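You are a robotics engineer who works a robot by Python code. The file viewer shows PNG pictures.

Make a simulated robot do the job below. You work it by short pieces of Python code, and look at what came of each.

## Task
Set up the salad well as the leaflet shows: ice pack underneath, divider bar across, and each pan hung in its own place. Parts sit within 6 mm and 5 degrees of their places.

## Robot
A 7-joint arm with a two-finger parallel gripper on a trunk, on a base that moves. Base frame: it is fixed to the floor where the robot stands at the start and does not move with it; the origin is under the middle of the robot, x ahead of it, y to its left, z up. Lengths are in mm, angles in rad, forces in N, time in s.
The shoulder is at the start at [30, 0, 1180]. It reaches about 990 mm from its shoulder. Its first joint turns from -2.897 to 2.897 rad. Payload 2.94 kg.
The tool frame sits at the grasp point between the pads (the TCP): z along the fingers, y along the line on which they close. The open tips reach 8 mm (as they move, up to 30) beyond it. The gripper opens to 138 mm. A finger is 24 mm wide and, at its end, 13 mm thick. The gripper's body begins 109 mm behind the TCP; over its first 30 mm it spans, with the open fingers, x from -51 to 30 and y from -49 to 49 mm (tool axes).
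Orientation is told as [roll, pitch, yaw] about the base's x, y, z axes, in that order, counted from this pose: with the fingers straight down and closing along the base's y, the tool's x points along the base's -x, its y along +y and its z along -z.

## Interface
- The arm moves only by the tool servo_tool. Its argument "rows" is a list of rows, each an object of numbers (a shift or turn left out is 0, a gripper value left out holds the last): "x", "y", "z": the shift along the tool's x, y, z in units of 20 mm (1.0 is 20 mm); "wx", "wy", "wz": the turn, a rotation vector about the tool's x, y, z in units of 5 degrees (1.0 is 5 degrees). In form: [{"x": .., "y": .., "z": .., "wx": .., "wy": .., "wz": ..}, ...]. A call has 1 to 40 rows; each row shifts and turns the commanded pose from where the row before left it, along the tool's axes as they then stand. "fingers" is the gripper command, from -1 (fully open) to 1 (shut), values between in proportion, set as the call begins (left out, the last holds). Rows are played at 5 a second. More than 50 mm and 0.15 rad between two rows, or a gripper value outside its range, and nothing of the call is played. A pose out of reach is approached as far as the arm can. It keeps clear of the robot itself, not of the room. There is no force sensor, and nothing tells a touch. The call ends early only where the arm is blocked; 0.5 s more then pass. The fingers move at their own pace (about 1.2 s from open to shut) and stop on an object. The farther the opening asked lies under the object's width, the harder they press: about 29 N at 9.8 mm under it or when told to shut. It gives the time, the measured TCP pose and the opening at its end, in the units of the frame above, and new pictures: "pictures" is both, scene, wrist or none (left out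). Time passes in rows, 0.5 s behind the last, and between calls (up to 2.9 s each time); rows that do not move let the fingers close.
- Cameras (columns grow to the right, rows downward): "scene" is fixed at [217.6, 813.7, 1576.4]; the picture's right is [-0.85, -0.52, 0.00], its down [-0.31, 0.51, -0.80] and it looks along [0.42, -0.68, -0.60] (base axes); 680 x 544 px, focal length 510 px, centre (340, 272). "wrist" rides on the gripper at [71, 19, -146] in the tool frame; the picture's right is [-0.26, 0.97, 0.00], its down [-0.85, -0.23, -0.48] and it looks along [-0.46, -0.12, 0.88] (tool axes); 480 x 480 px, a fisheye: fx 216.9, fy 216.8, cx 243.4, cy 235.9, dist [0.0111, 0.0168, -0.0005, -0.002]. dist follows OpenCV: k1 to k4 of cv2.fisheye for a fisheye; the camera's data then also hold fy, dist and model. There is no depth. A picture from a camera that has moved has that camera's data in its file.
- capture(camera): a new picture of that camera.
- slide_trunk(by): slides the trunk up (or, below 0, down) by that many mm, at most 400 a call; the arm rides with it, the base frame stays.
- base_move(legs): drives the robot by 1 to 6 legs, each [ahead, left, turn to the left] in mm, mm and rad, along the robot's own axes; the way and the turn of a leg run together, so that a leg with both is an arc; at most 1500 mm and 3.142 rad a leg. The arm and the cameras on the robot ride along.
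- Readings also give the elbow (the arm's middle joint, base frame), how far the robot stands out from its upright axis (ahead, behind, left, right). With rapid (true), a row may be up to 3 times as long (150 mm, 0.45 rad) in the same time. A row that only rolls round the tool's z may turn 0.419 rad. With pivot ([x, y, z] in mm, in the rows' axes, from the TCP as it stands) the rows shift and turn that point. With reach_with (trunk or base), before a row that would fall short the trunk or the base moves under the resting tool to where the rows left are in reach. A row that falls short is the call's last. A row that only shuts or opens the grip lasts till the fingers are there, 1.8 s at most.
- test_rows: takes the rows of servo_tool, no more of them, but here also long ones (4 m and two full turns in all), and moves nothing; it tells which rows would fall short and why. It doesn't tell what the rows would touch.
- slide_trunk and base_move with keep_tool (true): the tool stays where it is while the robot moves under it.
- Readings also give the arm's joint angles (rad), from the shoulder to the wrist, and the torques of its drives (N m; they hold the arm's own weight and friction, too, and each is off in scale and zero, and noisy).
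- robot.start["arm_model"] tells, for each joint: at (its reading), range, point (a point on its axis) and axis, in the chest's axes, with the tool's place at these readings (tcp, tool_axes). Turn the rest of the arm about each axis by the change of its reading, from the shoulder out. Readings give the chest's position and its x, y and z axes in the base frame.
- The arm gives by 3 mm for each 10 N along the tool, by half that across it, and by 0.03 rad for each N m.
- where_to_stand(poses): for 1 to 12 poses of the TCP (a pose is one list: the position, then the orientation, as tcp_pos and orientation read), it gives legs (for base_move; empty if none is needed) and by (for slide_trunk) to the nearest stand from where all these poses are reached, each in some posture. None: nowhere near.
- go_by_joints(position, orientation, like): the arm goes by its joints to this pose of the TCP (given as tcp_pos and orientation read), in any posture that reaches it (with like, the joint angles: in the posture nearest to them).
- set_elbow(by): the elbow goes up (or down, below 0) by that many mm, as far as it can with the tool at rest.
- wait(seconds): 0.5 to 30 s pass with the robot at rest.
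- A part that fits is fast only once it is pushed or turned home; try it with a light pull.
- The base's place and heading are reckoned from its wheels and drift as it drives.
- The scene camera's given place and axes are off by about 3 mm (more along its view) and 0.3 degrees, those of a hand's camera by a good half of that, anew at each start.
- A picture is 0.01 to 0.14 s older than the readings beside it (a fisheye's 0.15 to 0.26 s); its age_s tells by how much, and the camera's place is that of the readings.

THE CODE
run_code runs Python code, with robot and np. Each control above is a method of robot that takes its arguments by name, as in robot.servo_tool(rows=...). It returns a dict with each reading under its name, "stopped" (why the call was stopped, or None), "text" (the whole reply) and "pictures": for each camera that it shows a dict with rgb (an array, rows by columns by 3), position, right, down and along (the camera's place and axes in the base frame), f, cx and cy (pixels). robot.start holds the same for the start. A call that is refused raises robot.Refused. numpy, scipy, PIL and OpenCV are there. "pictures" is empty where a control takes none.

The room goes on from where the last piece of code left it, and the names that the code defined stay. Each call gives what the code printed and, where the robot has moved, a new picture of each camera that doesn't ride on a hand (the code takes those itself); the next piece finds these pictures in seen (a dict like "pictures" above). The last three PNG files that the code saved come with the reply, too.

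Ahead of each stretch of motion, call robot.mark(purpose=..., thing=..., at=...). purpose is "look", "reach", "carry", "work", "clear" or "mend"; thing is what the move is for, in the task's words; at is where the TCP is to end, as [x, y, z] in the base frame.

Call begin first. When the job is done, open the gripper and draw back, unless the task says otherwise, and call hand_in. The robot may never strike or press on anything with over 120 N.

Request:
begin()

```text
The code runs in /workdir/runs/start0.
time_s: 0.0
tcp_pos: [286.9, -208.0, 1186.9]
orientation: [0.0, 0.0, 0.002]
finger_gap: 138.2
joint angles: [-0.382, -0.23, -0.92, 2.033, -0.192, 1.255, -0.464]
joint torques: [-0.11, -2.26, 1.64, -7.78, 0.01, 0.1, -0.03]
elbow: [-18.5, -48.8, 1535.0]
trunk travel left (down, up): [-400.0, 54.0]
robot x, y, heading: [-2.9, -3.7, -0.001]
stands out: [338.0, 283.0, 283.0, 301.0]
chest position: [0.4, -0.1, 1179.3]
chest axes: [[1.0, 0.0, 0.0], [0.0, 1.0, 0.0], [0.0, 0.0, 1.0]]
at 0 s; pictures: scene
```

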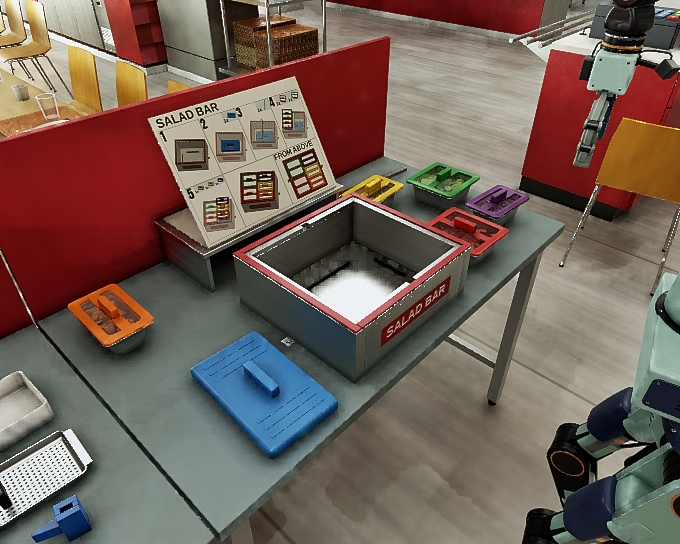

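```python
import cv2, json
from PIL import Image
print(robot.start.keys())
for k,v in robot.start.items():
    if k not in('pictures',): print(k, v)
s=robot.capture(camera='scene')
print(s.keys())
sc=s['pictures']['scene']
print({k:v for k,v in sc.items() if k!='rgb'})
w=robot.capture(camera='wrist')['pictures']['wrist']
print({k:v for k,v in w.items() if k!='rgb'})
Image.fromarray(sc['rgb']).save('scene0.png')
Image.fromarray(sc['rgb'][65:265,135:355]).resize((1320,1200),Image.LANCZOS).save('leaf.png')
Image.fromarray(w['rgb']).resize((960,960),Image.LANCZOS).save('w0.png')
Image.fromarray(sc['rgb']).resize((1360,1088),Image.LANCZOS).save('s0.png')
```

```text
dict_keys(['stopped', 'text', 'time_s', 'tcp_pos', 'orientation', 'finger_gap', 'joint angles', 'joint torques', 'elbow', 'trunk travel left (down, up)', 'robot x, y, heading', 'stands out', 'chest position', 'chest axes', 'pictures', 'arm_model'])
stopped None
text time_s: 0.0
tcp_pos: [286.9, -208.0, 1186.9]
orientation: [0.0, 0.0, 0.002]
finger_gap: 138.2
joint angles: [-0.382, -0.23, -0.92, 2.033, -0.192, 1.255, -0.464]
joint torques: [-0.11, -2.26, 1.64, -7.78, 0.01, 0.1, -0.03]
elbow: [-18.5, -48.8, 1535.0]
trunk travel left (down, up): [-400.0, 54.0]
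robot x, y, heading: [-2.9, -3.7, -0.001]
stands out: [338.0, 283.0, 283.0, 301.0]
chest position: [0.4, -0.1, 1179.3]
chest axes: [[1.0, 0.0, 0.0], [0.0, 1.0, 0.0], [0.0, 0.0, 1.0]]
time_s 0.0
tcp_pos [286.9, -208.0, 1186.9]
orientation [0.0, 0.0, 0.002]
finger_gap 138.2
joint angles [-0.382, -0.23, -0.92, 2.033, -0.192, 1.255, -0.464]
joint torques [-0.11, -2.26, 1.64, -7.78, 0.01, 0.1, -0.03]
elbow [-18.5, -48.8, 1535.0]
trunk travel left (down, up) [-400.0, 54.0]
robot x, y, heading [-2.9, -3.7, -0.001]
stands out [338.0, 283.0, 283.0, 301.0]
chest position [0.4, -0.1, 1179.3]
chest axes [[1.0, 0.0, 0.0], [0.0, 1.0, 0.0], [0.0, 0.0, 1.0]]
arm_model {'at': [-0.38223, -0.22969, -0.92014, 2.03401, -0.19164, 1.25402, -0.46461], 'range': [[-2.86234, 2.86234], [-1.46608, 2.05949], [-2.56563, 2.56563], [0.03491, 2.56563], [-2.86234, 2.86234], [-2.00713, 2.00713], [-3.00197, 3.00197]], 'point': [[30.0, 0.0, -140.0], [30.0, 0.0, 0.0], [7.2, -9.2, 105.2], [-17.2, -48.3, 355.3], [84.4, -106.5, 352.3], [286.6, -207.8, 278.1], [286.6, -207.8, 208.1]], 'axis': [[0.0, 0.0, -1.0], [-0.373, 0.9278, 0.0], [-0.2112, -0.0849, 0.9738], [0.4929, 0.851, 0.1811], [0.8495, -0.4257, -0.3117], [0.4481, 0.894, 0.0001], [-0.0002, 0.0002, -1.0]], 'slides': [False, False, False, False, False, False, False], 'tcp': [286.5, -207.8, 6.1], 'tool_axes': [[-1.0, -0.0001, 0.0002], [-0.0001, 1.0, 0.0002], [-0.0002, 0.0002, -1.0]]}
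dict_keys(['stopped', 'text', 'taken', 'pictures'])
{'position': array([ 217.6,  813.7, 1576.4]), 'right': array([-0.8542, -0.52  ,  0.    ]), 'down': array([-0.313 ,  0.5141, -0.7986]), 'along': array([ 0.4153, -0.6821, -0.6019]), 'f': 510.5, 'cx': 340.0, 'cy': 272.0, 'age_s': 0.052}
{'position': array([ 216.6, -187.2, 1332.8]), 'right': array([2.616e-01, 9.652e-01, 5.000e-04]), 'down': array([ 0.8494, -0.2304,  0.4749]), 'along': array([ 0.4584, -0.1238, -0.8801]), 'f': 216.9, 'cx': 243.4, 'cy': 235.9, 'fy': 216.8, 'dist': array([ 0.0111,  0.0168, -0.0005, -0.002 ]), 'model': 'fisheye', 'age_s': 0.215}
at 0 s; pictures: leaf.png, w0.png, s0.png
```

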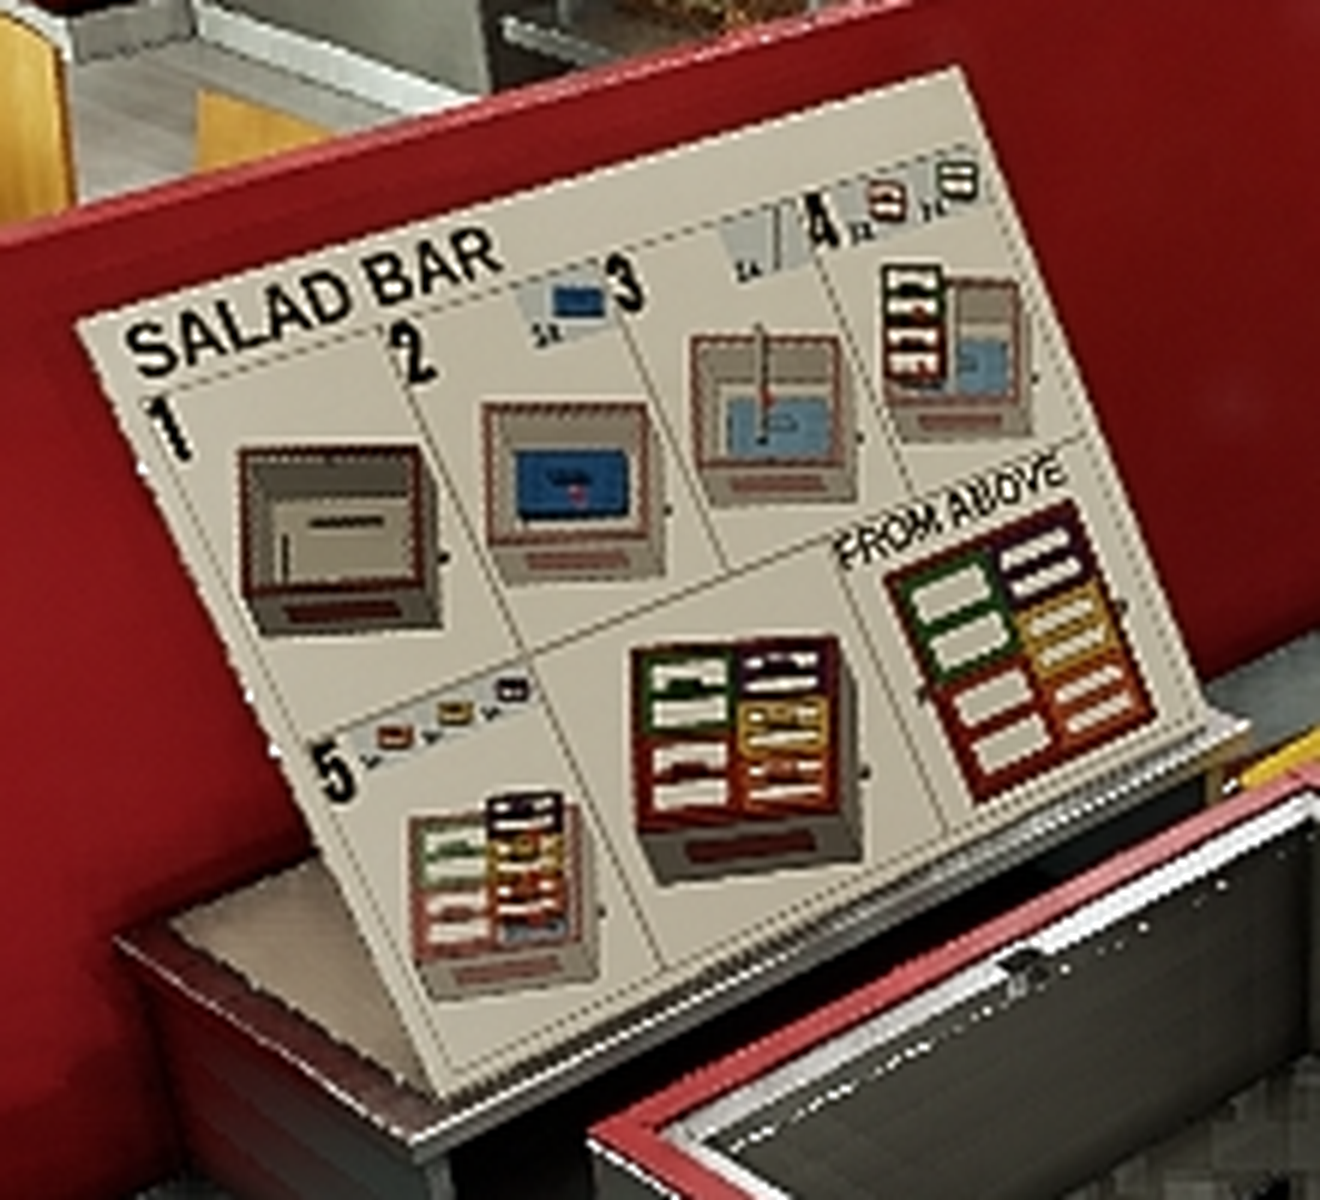

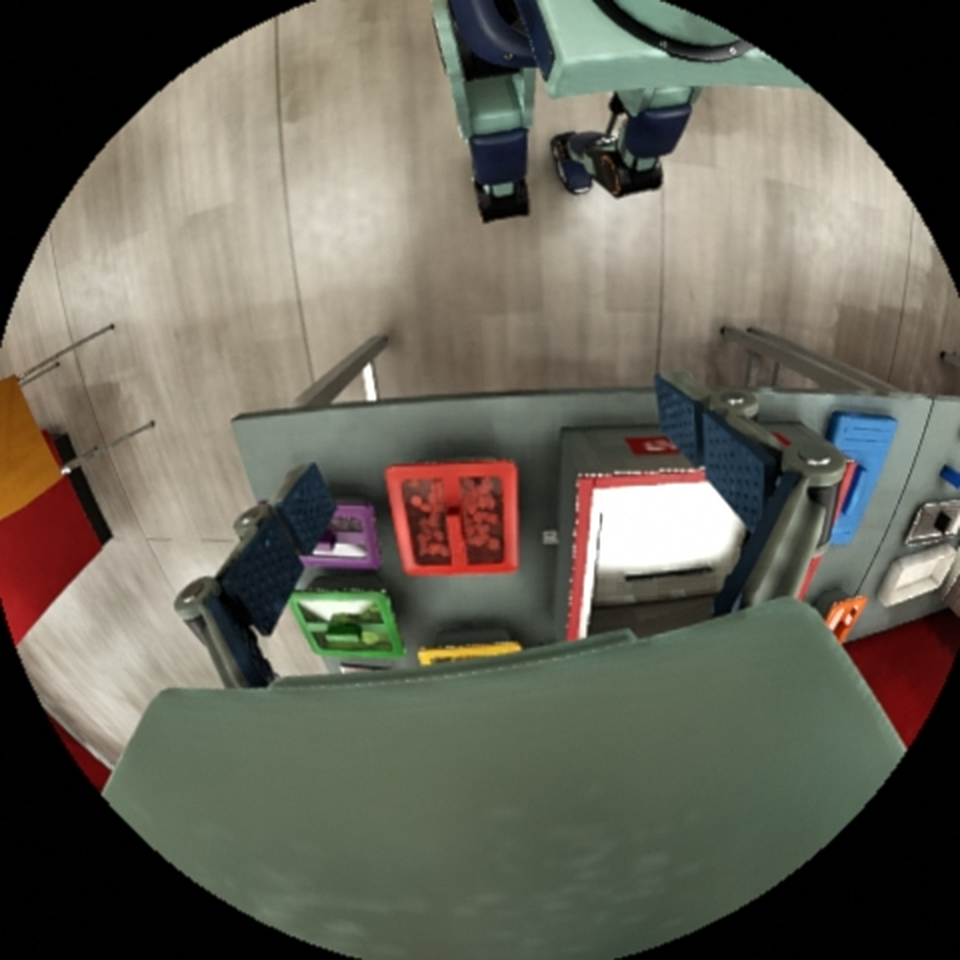

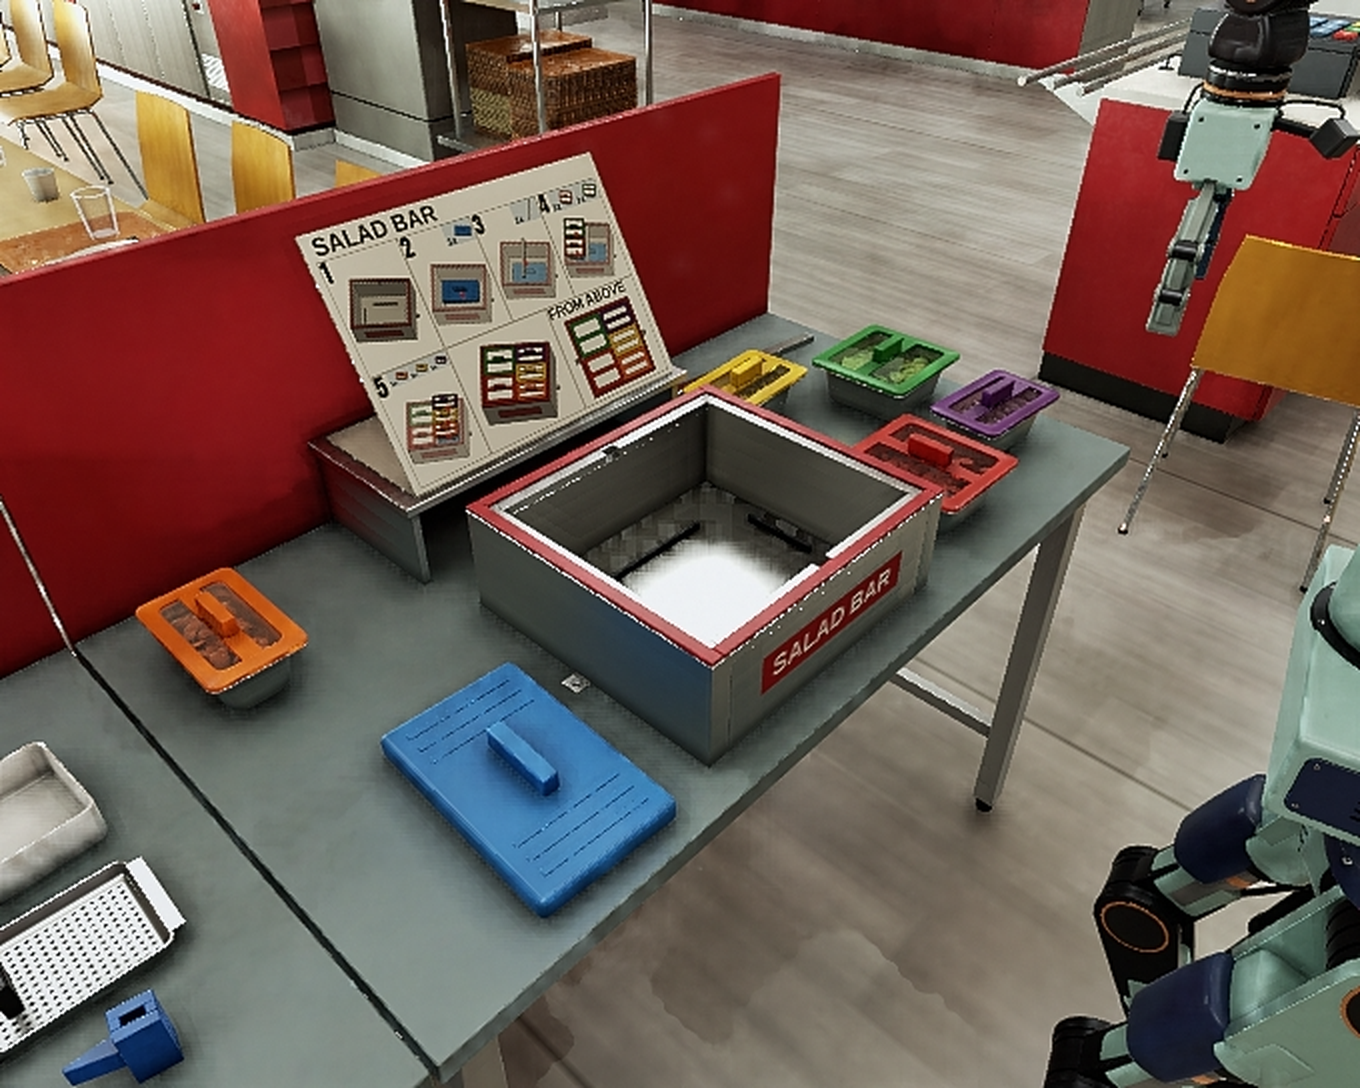

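```python
def ray(c,u,v):
    if c.get('model')=='fisheye':
        K=np.array([[c['f'],0,c['cx']],[0,c['fy'],c['cy']],[0,0,1.]])
        xd=(u-c['cx'])/c['f']; yd=(v-c['cy'])/c['fy']
        td=np.hypot(xd,yd); t=td; k=c['dist']
        for _ in range(20):
            t=td/(1+k[0]*t**2+k[1]*t**4+k[2]*t**6+k[3]*t**8)
        s=np.sin(t)/max(td,1e-9)
        d=np.array([xd*s,yd*s,np.cos(t)])
    else:
        d=np.array([(u-c['cx'])/c['f'],(v-c['cy'])/c['f'],1.])
    d=d[0]*np.array(c['right'])+d[1]*np.array(c['down'])+d[2]*np.array(c['along'])
    return np.array(c['position'],float), d/np.linalg.norm(d)
def onz(c,u,v,z):
    o,d=ray(c,u,v); return o+d*(z-o[2])/d[2]
def proj(c,P):
    P=np.asarray(P,float); q=P-np.array(c['position'])
    x=q@np.array(c['right']); y=q@np.array(c['down']); z=q@np.array(c['along'])
    if c.get('model')=='fisheye':
        r=np.hypot(x,y); t=np.arctan2(r,z); k=c['dist']
        td=t*(1+k[0]*t**2+k[1]*t**4+k[2]*t**6+k[3]*t**8)
        s=td/np.maximum(r,1e-9)
        return np.stack([c['cx']+c['f']*x*s,c['cy']+c['fy']*y*s],-1)
    return np.stack([c['cx']+c['f']*x/z,c['cy']+c['f']*y/z],-1)
def tri(obs):
    A=np.zeros((3,3)); b=np.zeros(3)
    for c,u,v in obs:
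        o,d=ray(c,u,v); M=np.eye(3)-np.outer(d,d); A+=M; b+=M@o
    P=np.linalg.solve(A,b)
    return P,[np.round(proj(c,P)-[u,v],1).tolist() for c,u,v in obs]
def crop(c,u0,v0,u1,v1,s,name,grid=10,pts=None):
    im=c['rgb'][v0:v1,u0:u1]
    im=cv2.resize(im,None,fx=s,fy=s,interpolation=cv2.INTER_CUBIC).copy()
    if grid:
        for u in range((u0//grid+1)*grid,u1,grid):
            x=int((u-u0+.5)*s); cv2.line(im,(x,0),(x,8),(255,255,0),1); cv2.putText(im,str(u),(x-12,20),0,.4,(255,255,0),1)
        for v in range((v0//grid+1)*grid,v1,grid):
            y=int((v-v0+.5)*s); cv2.line(im,(0,y),(8,y),(255,255,0),1); cv2.putText(im,str(v),(10,y+4),0,.4,(255,255,0),1)
    if pts is not None:
        for P in pts:
            p=proj(c,P); cv2.drawMarker(im,(int((p[0]-u0+.5)*s),int((p[1]-v0+.5)*s)),(0,255,255),cv2.MARKER_CROSS,10,1)
    Image.fromarray(im).save(name)
sc0=sc; w0=w
src=np.float32([[135+75/6,65+317/6],[135+960/6,65+66/6],[135+1207/6,65+720/6],[135+445/6,65+1100/6]])-0.5
H=cv2.getPerspectiveTransform(src,np.float32([[0,0],[1400,0],[1400,990],[0,990]]))
Image.fromarray(cv2.warpPerspective(sc['rgb'],H,(1400,990),flags=cv2.INTER_LANCZOS4)).save('leafr.png')
crop(sc0,225,180,485,390,5,'a.png')
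crop(sc0,330,145,550,275,6,'b.png')
```

```text
at 0 s; pictures: leafr.png, a.png, b.png
```

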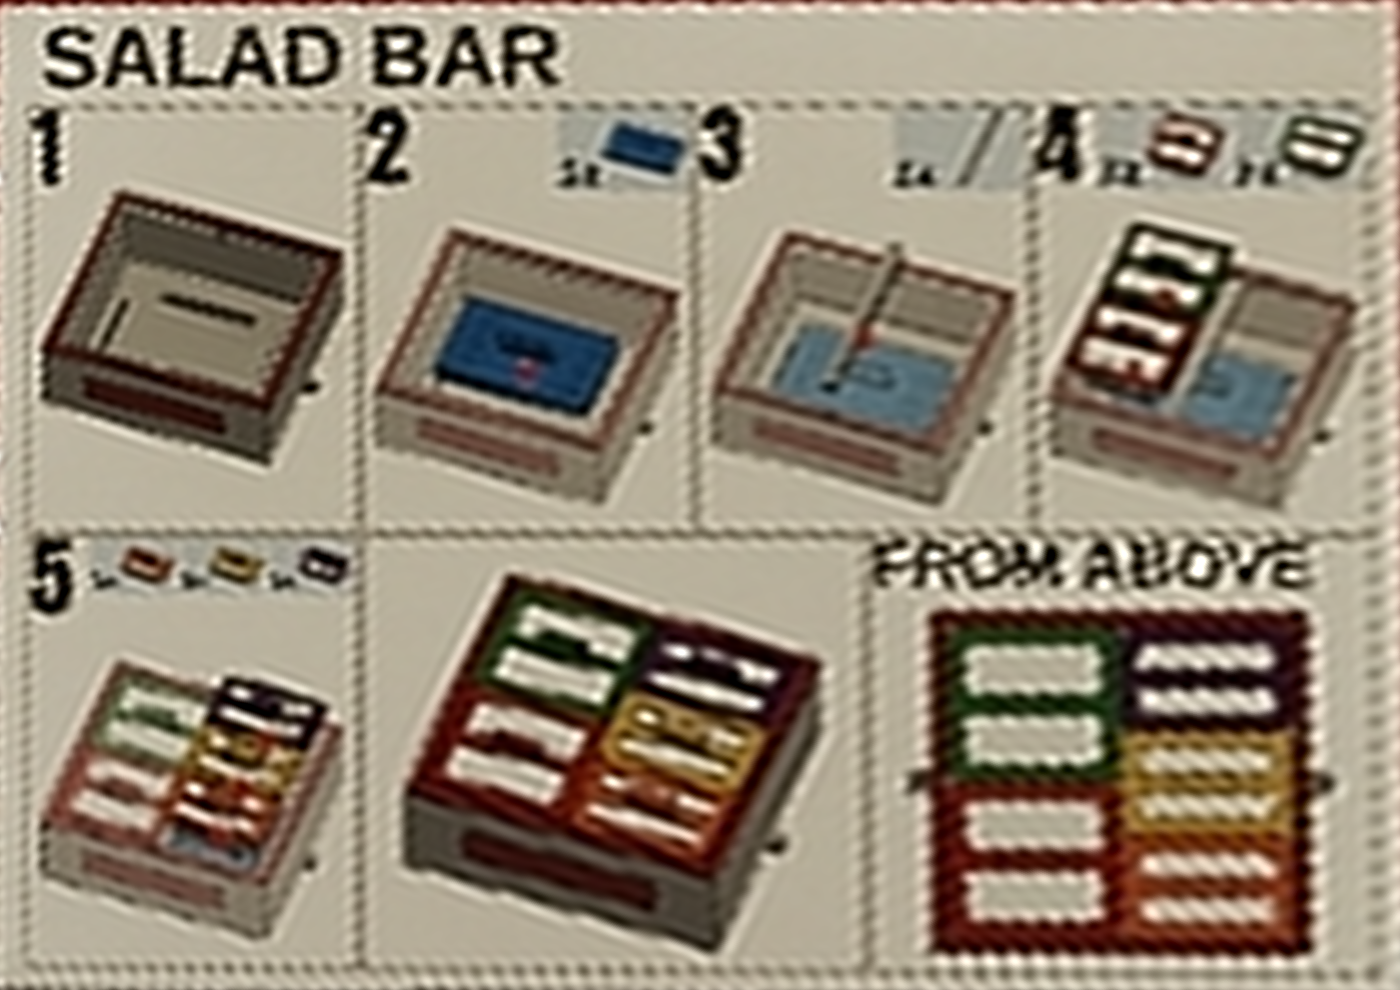

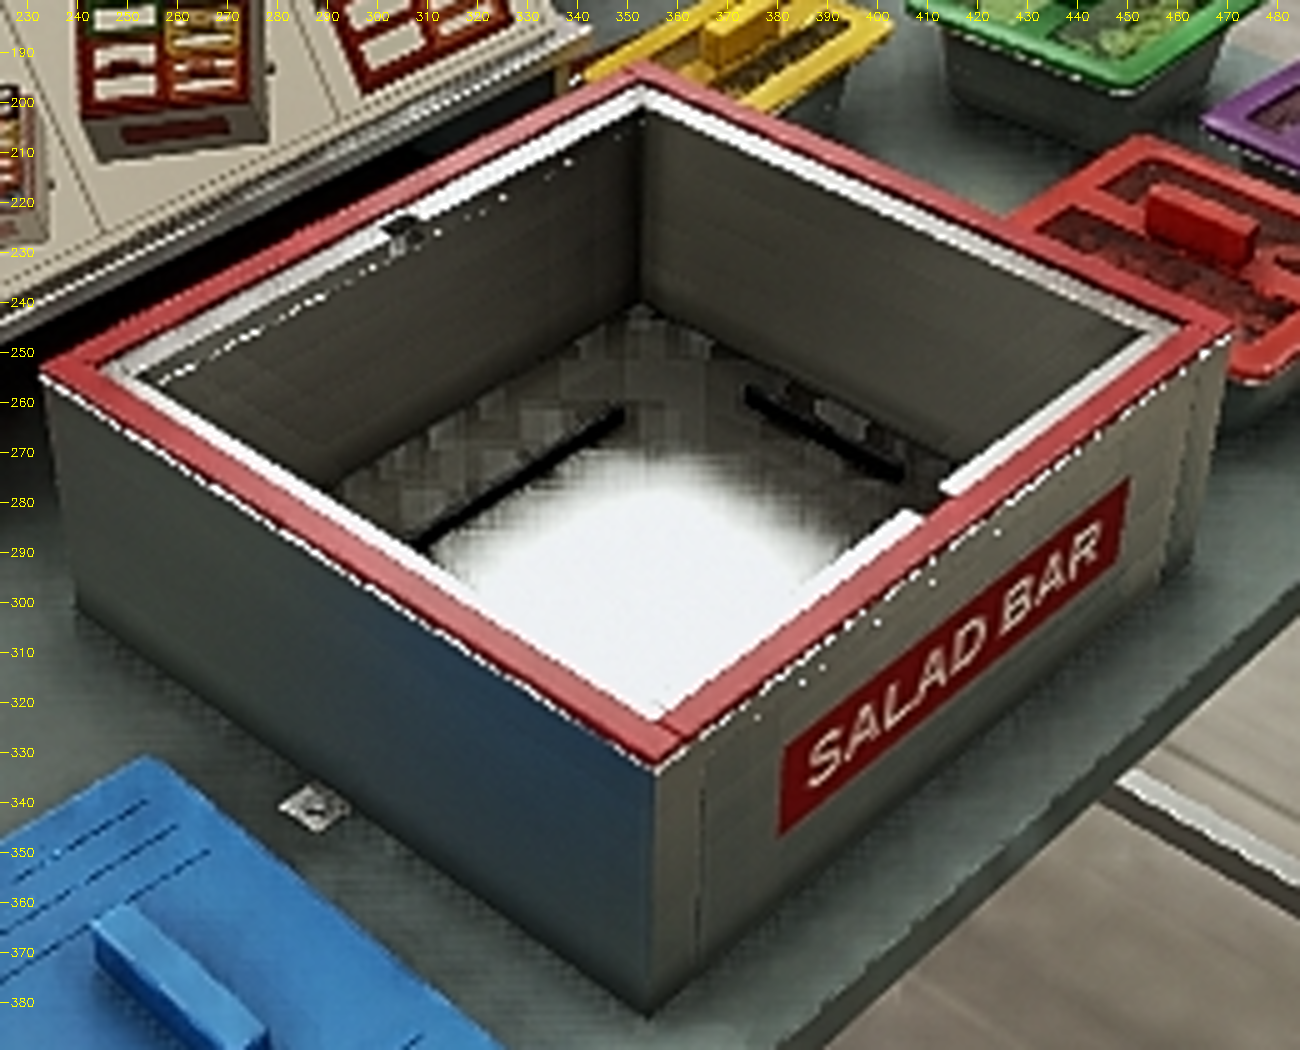

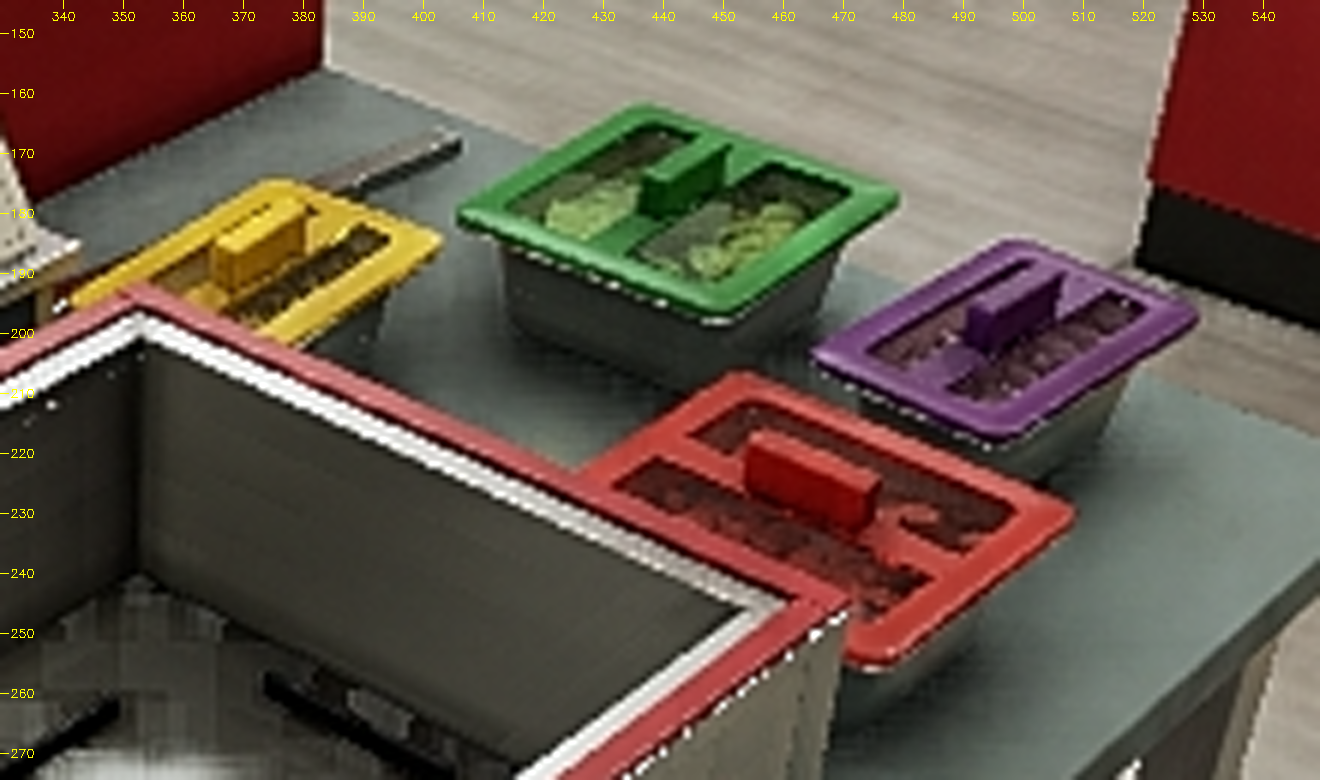

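```python
crop(w0,105,190,325,345,6,'a.png')
crop(w0,270,180,480,345,6,'b.png')
crop(sc0,50,270,350,470,4,'c.png')
```

```text
at 0 s; pictures: a.png, b.png, c.png
```

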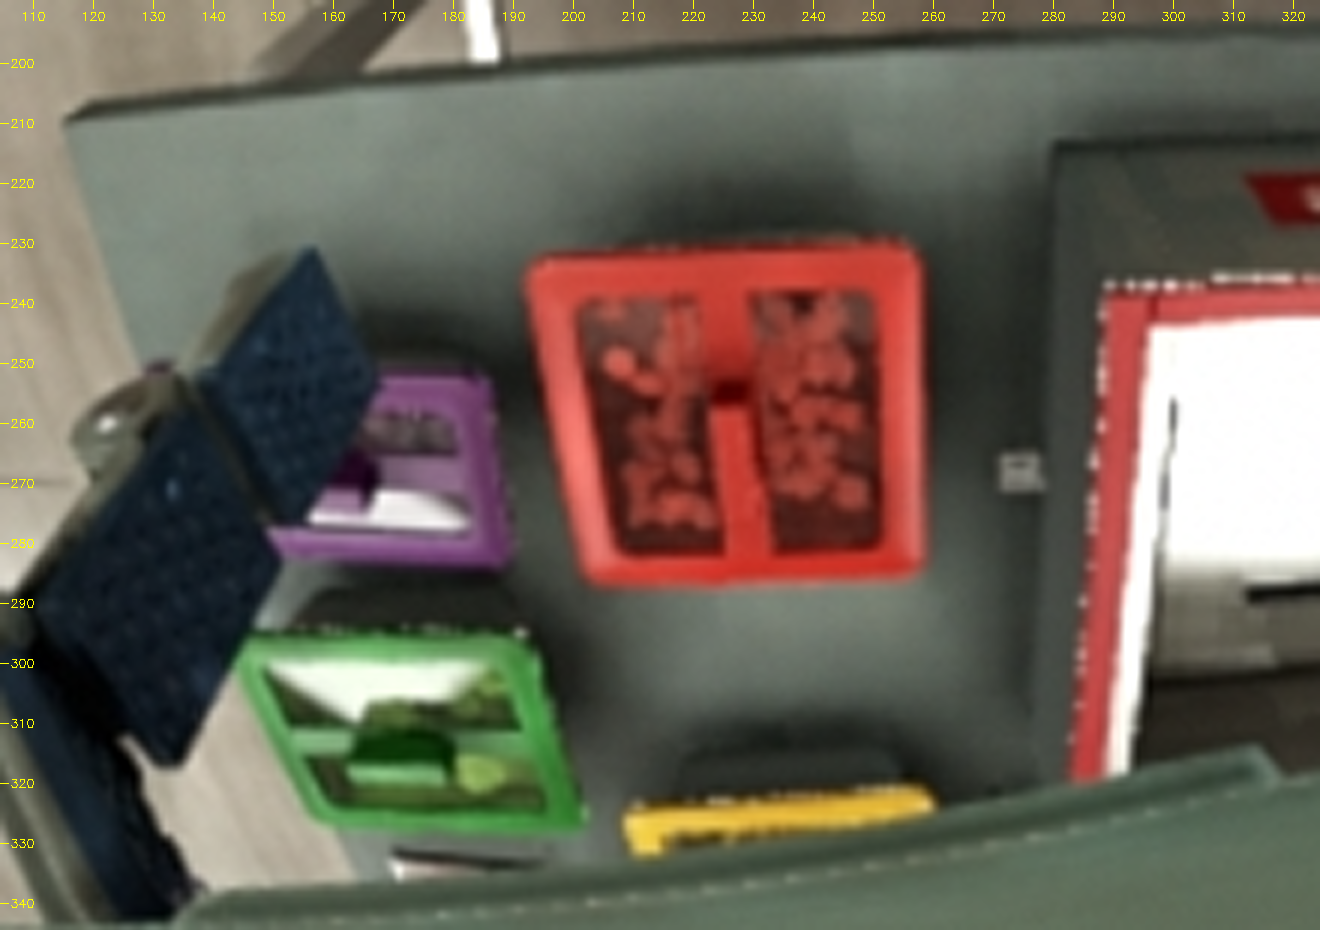

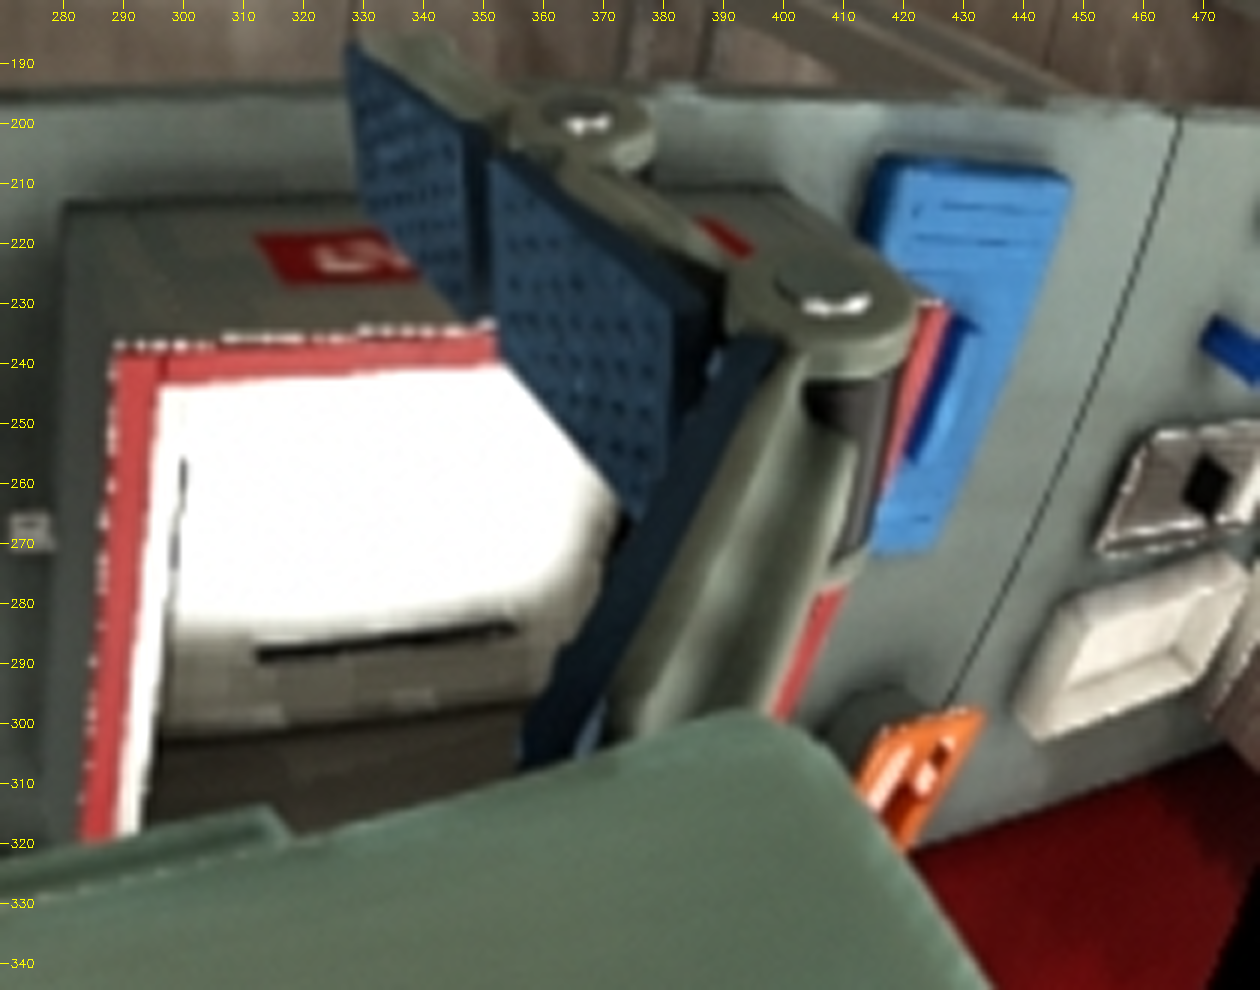

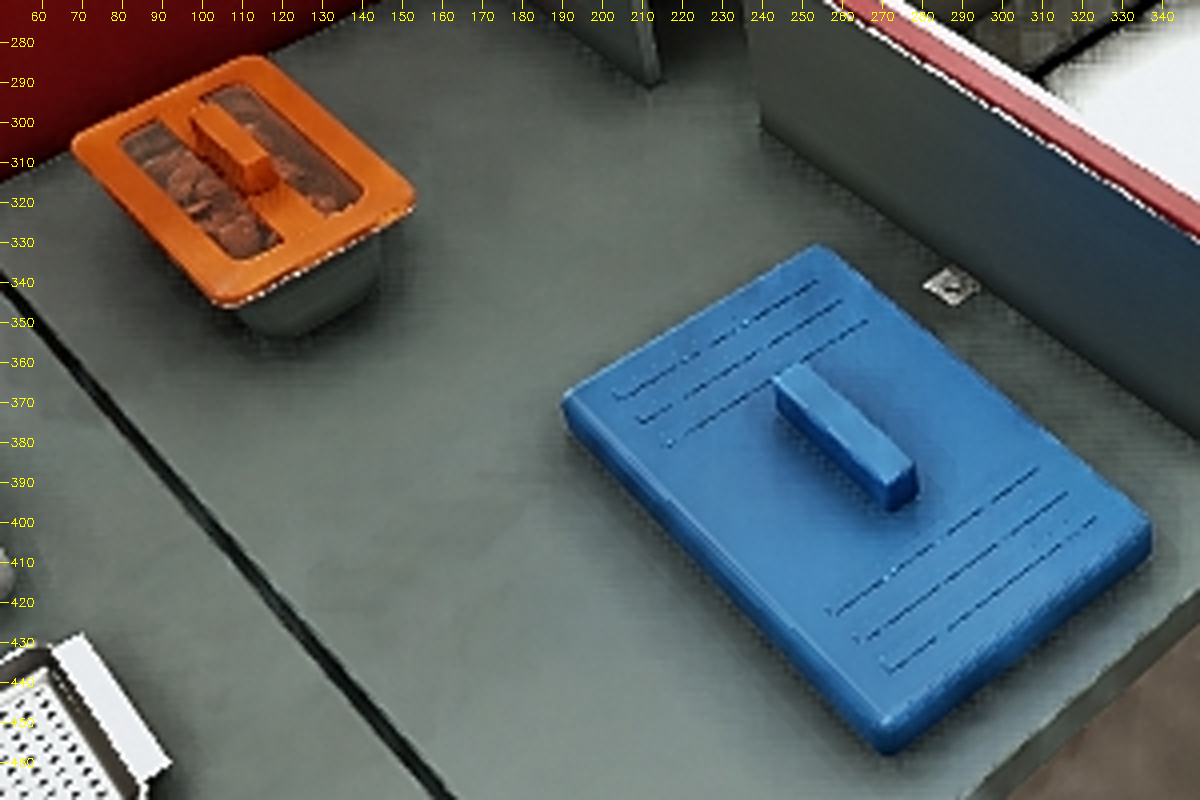

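```python
np.set_printoptions(precision=1,suppress=True,linewidth=150)
print('table corner',tri([(sc0,565,224),(w0,115,209.5)]))
print('well FR top',tri([(sc0,471,244.5),(w0,288.3,238)]))
print('well FL top',tri([(sc0,355.5,332),(w0,427.5,230)]))
print('well FR bot',tri([(sc0,463,292),(w0,280,213.5)]))
print('well FL bot',tri([(sc0,354.5,383),(w0,399.5,210.5)]))
print('guide end',tri([(sc0,349,262),(w0,312,288.5)]))
print('red handle front',tri([(sc0,474.5,224.8),(w0,226,257.5)]))
print('green handle L',tri([(sc0,437.5,174.5),(w0,178.5,318)]))
print('green handle R',tri([(sc0,449.5,168),(w0,163,318)]))
print('ice handle F',tri([(sc0,274.5,387.5),(w0,430.5,233)]))
print('ice handle B',tri([(sc0,246,362.5),(w0,422.5,255.5)]))
def top(c,z,x0,x1,y0,y1,s,name,grid=50,pts=None):
    xs=np.arange(x1,x0,-1/s); ys=np.arange(y1,y0,-1/s)
    X,Y=np.meshgrid(xs,ys,indexing='ij')
    p=proj(c,np.stack([X,Y,np.full_like(X,z)],-1)).astype(np.float32)
    im=cv2.remap(c['rgb'],p[...,0],p[...,1],cv2.INTER_CUBIC)
    if grid:
        for x in range(int(np.ceil(x0/grid)*grid),int(x1),grid):
            r=int((x1-x)*s); cv2.line(im,(0,r),(10,r),(255,255,0),1); cv2.putText(im,str(x),(12,r+4),0,.4,(255,255,0),1)
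            for y in range(int(np.ceil(y0/grid)*grid),int(y1),grid):
                cv2.drawMarker(im,(int((y1-y)*s),r),(255,255,0),cv2.MARKER_CROSS,5,1)
        for y in range(int(np.ceil(y0/grid)*grid),int(y1),grid):
            q=int((y1-y)*s); cv2.line(im,(q,0),(q,10),(255,255,0),1); cv2.putText(im,str(y),(q-12,22),0,.4,(255,255,0),1)
    if pts is not None:
        for P in pts: cv2.drawMarker(im,(int(round((y1-P[1])*s)),int(round((x1-P[0])*s))),(0,255,255),cv2.MARKER_CROSS,12,1)
    if name: Image.fromarray(im).save(name)
    return im
```

```text
table corner (array([ 314.9, -609. ,  794.5]), [[1.3, 0.7], [0.4, 1.3]])
well FR top (array([ 458.6, -152.6,  933.8]), [[1.1, 1.2], [0.2, 1.7]])
well FL top (array([536.2, 232.5, 939.5]), [[1.3, 1.6], [0.2, 1.4]])
well FR bot (array([ 456.7, -150. ,  800.1]), [[0.8, 0.7], [0.1, 0.9]])
well FL bot (array([536.4, 231.7, 803.2]), [[1.1, 1.1], [0.1, 0.9]])
guide end (array([740.7, -92.6, 816.1]), [[0.6, 1.1], [0.1, 1.0]])
red handle front (array([ 498.2, -307.5,  890.9]), [[1.0, 1.1], [0.1, 1.5]])
green handle L (array([ 695.1, -538. ,  882.8]), [[0.4, 1.1], [-0.1, 1.0]])
green handle R (array([ 677.8, -587.3,  889.5]), [[0.3, 0.7], [-0.1, 0.6]])
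ice handle F (array([632.3, 351.8, 846.3]), [[2.7, 3.3], [0.3, 2.3]])
ice handle B (array([717.2, 331.5, 847.3]), [[1.8, 2.7], [0.2, 1.7]])
at 0 s; pictures: none, as the robot has not moved
```

```python
for c in (sc0,):
    c['cx']-=0.5; c['cy']-=0.5
_=top(sc0,800,250,1250,-750,750,0.9,'a.png',grid=100)
_=top(sc0,936,400,950,-300,300,2,'b.png')
_=top(sc0,868,350,1100,-750,700,0.95,'c.png',grid=100)
```

```text
at 0 s; pictures: a.png, b.png, c.png
```

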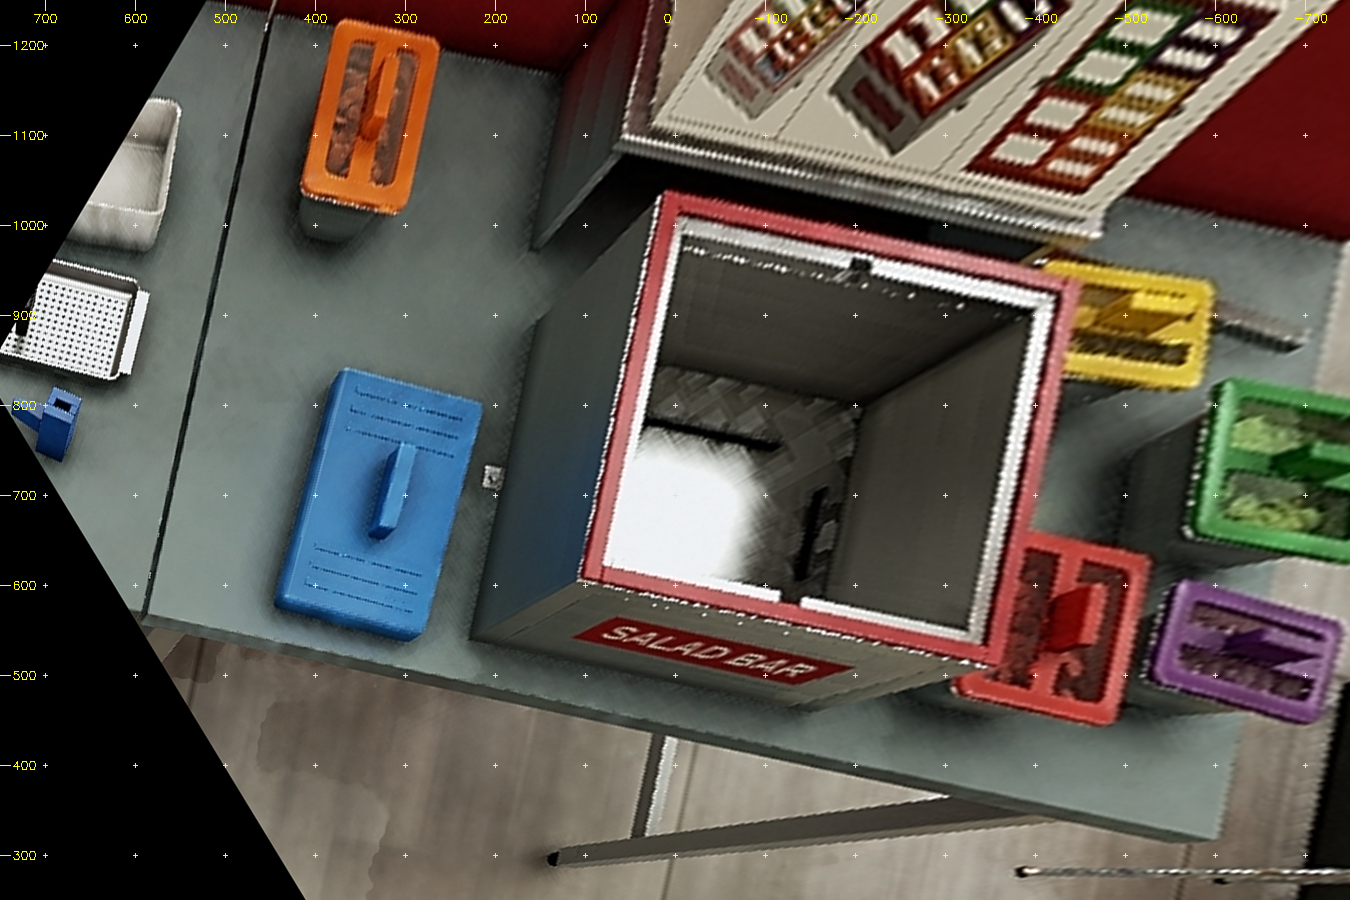

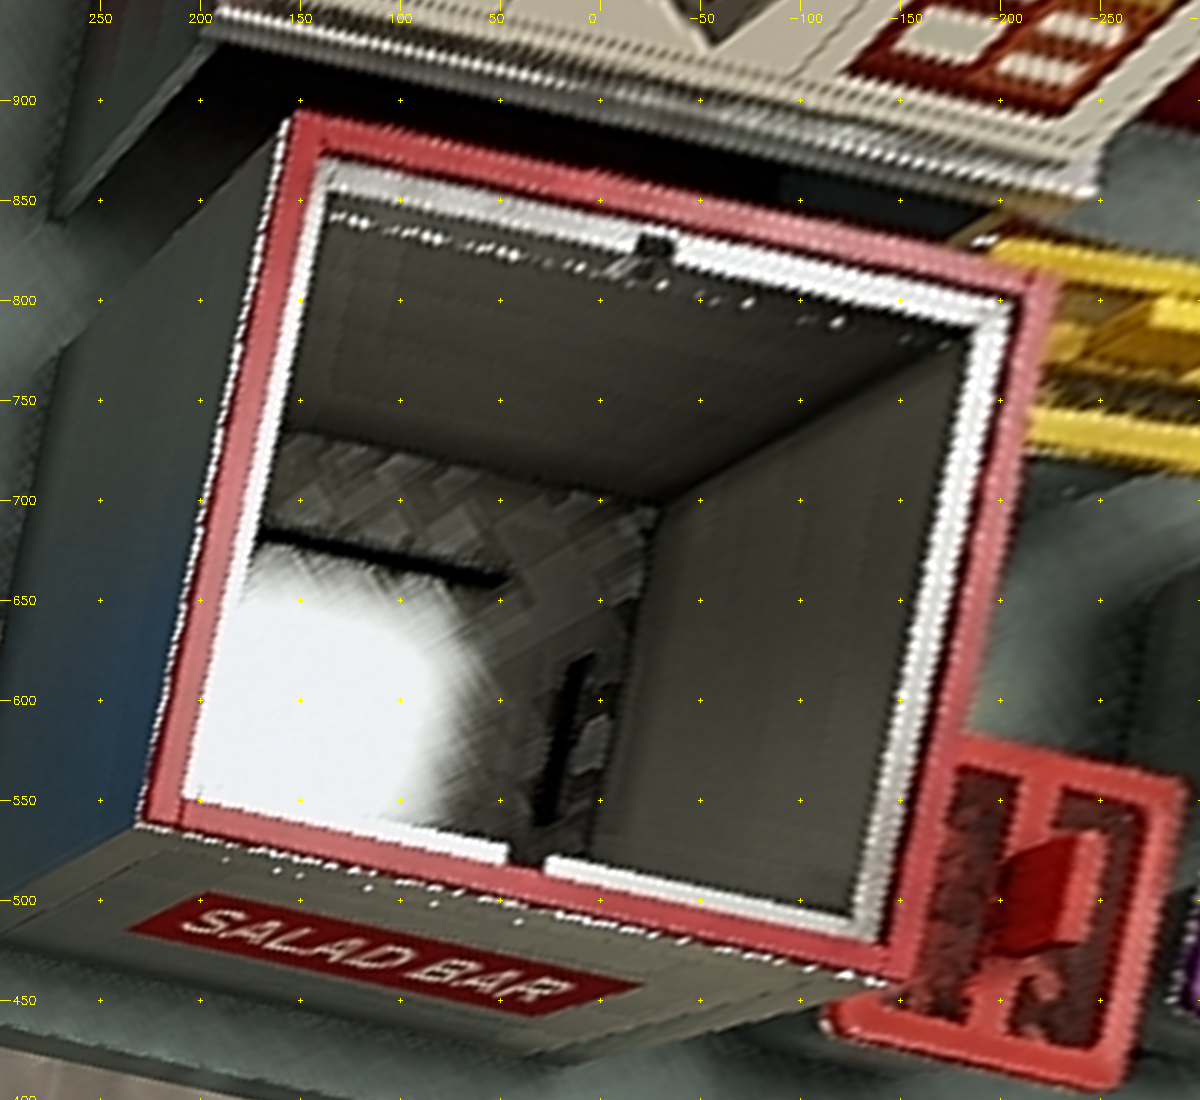

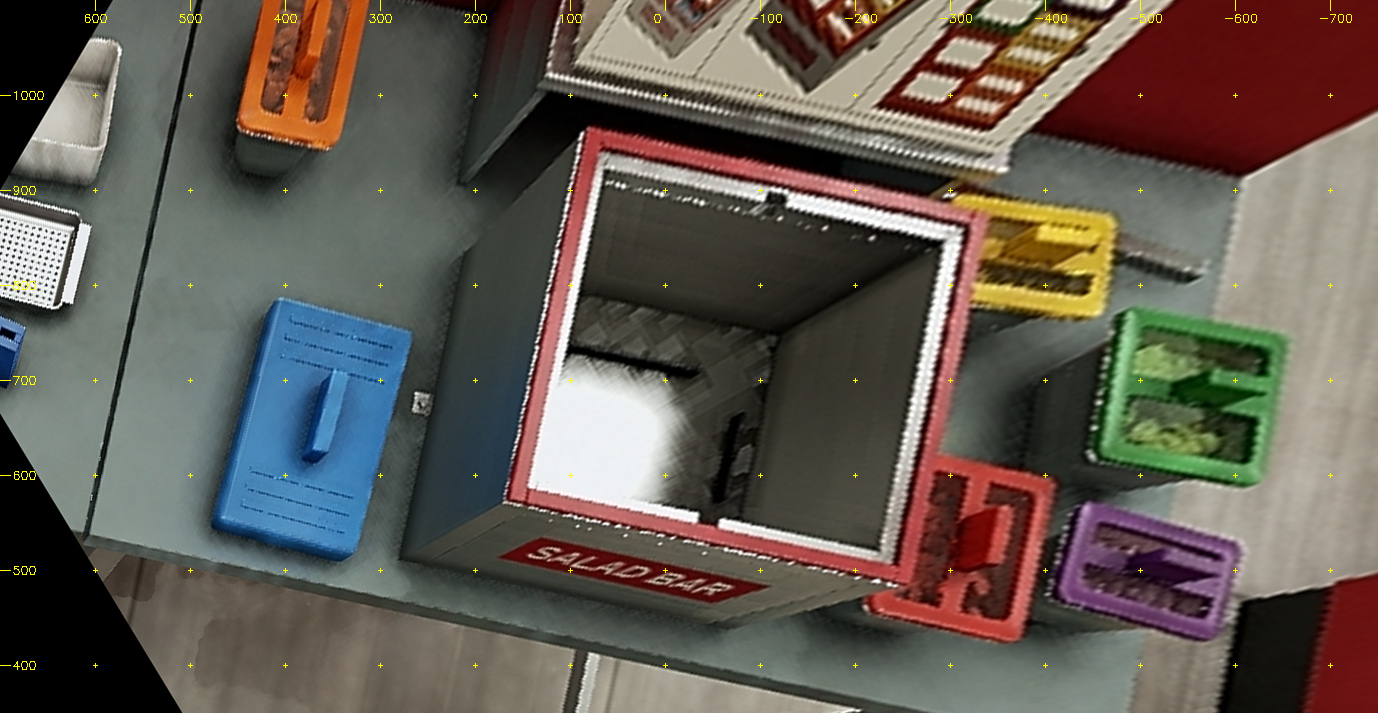

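```python
crop(sc0,500,250,680,544,4,'a.png')
crop(w0,200,0,420,130,6,'b.png')
crop(sc0,320,150,420,210,12,'c.png')
print('bar end',tri([(sc0,405,168),(w0,170,333)]))
for z in (800,806,812): print(z,onz(sc0,403,165.5,z),onz(sc0,406.5,169.5,z),onz(sc0,384,175,z),onz(sc0,390,177,z),onz(sc0,340,193.5,z))
yw=np.radians(-11.4)
for name,p in dict(ice=[672,342,850,0,0,yw],well=[676,0,850,0,0,yw+np.pi/2],bar=[915,-530,812,0,0,yw+np.pi/2],orange=[1030,380,885,0,0,yw],green=[680,-555,885,0,0,yw+np.pi/2],back=[770,-110,950,0,0,yw+np.pi/2]).items():
    print(name,robot.where_to_stand(poses=[p])['text'])
```

```text
bar end (array([ 866. , -686.1,  801.3]), [[0.1, 0.4], [-0.0, 0.4]])
800 [ 883.5 -705.9  800. ] [ 859.5 -683.6  800. ] [ 906.3 -606.1  800. ] [ 882.3 -603.3  800. ] [ 965.5 -417.8  800. ]
806 [ 878.4 -694.2  806. ] [ 854.6 -672.1  806. ] [ 901.  -595.1  806. ] [ 877.2 -592.3  806. ] [ 959.8 -408.3  806. ]
812 [ 873.3 -682.4  812. ] [ 849.6 -660.5  812. ] [ 895.7 -584.1  812. ] [ 872.  -581.4  812. ] [ 954.  -398.7  812. ]
ice legs: [[150.0, 75.0, 0.0]]
by: 0.0
well legs: [[75.0, 0.0, 0.0]]
by: 0.0
bar legs: [[450.0, -225.0, 0.0]]
by: -400.0
orange legs: [[525.0, 150.0, 0.0]]
by: -400.0
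green legs: [[225.0, -225.0, 0.0]]
by: 0.0
back legs: [[225.0, 0.0, 0.0]]
by: 0.0
at 0 s; pictures: scene, a.png, b.png, c.png
```

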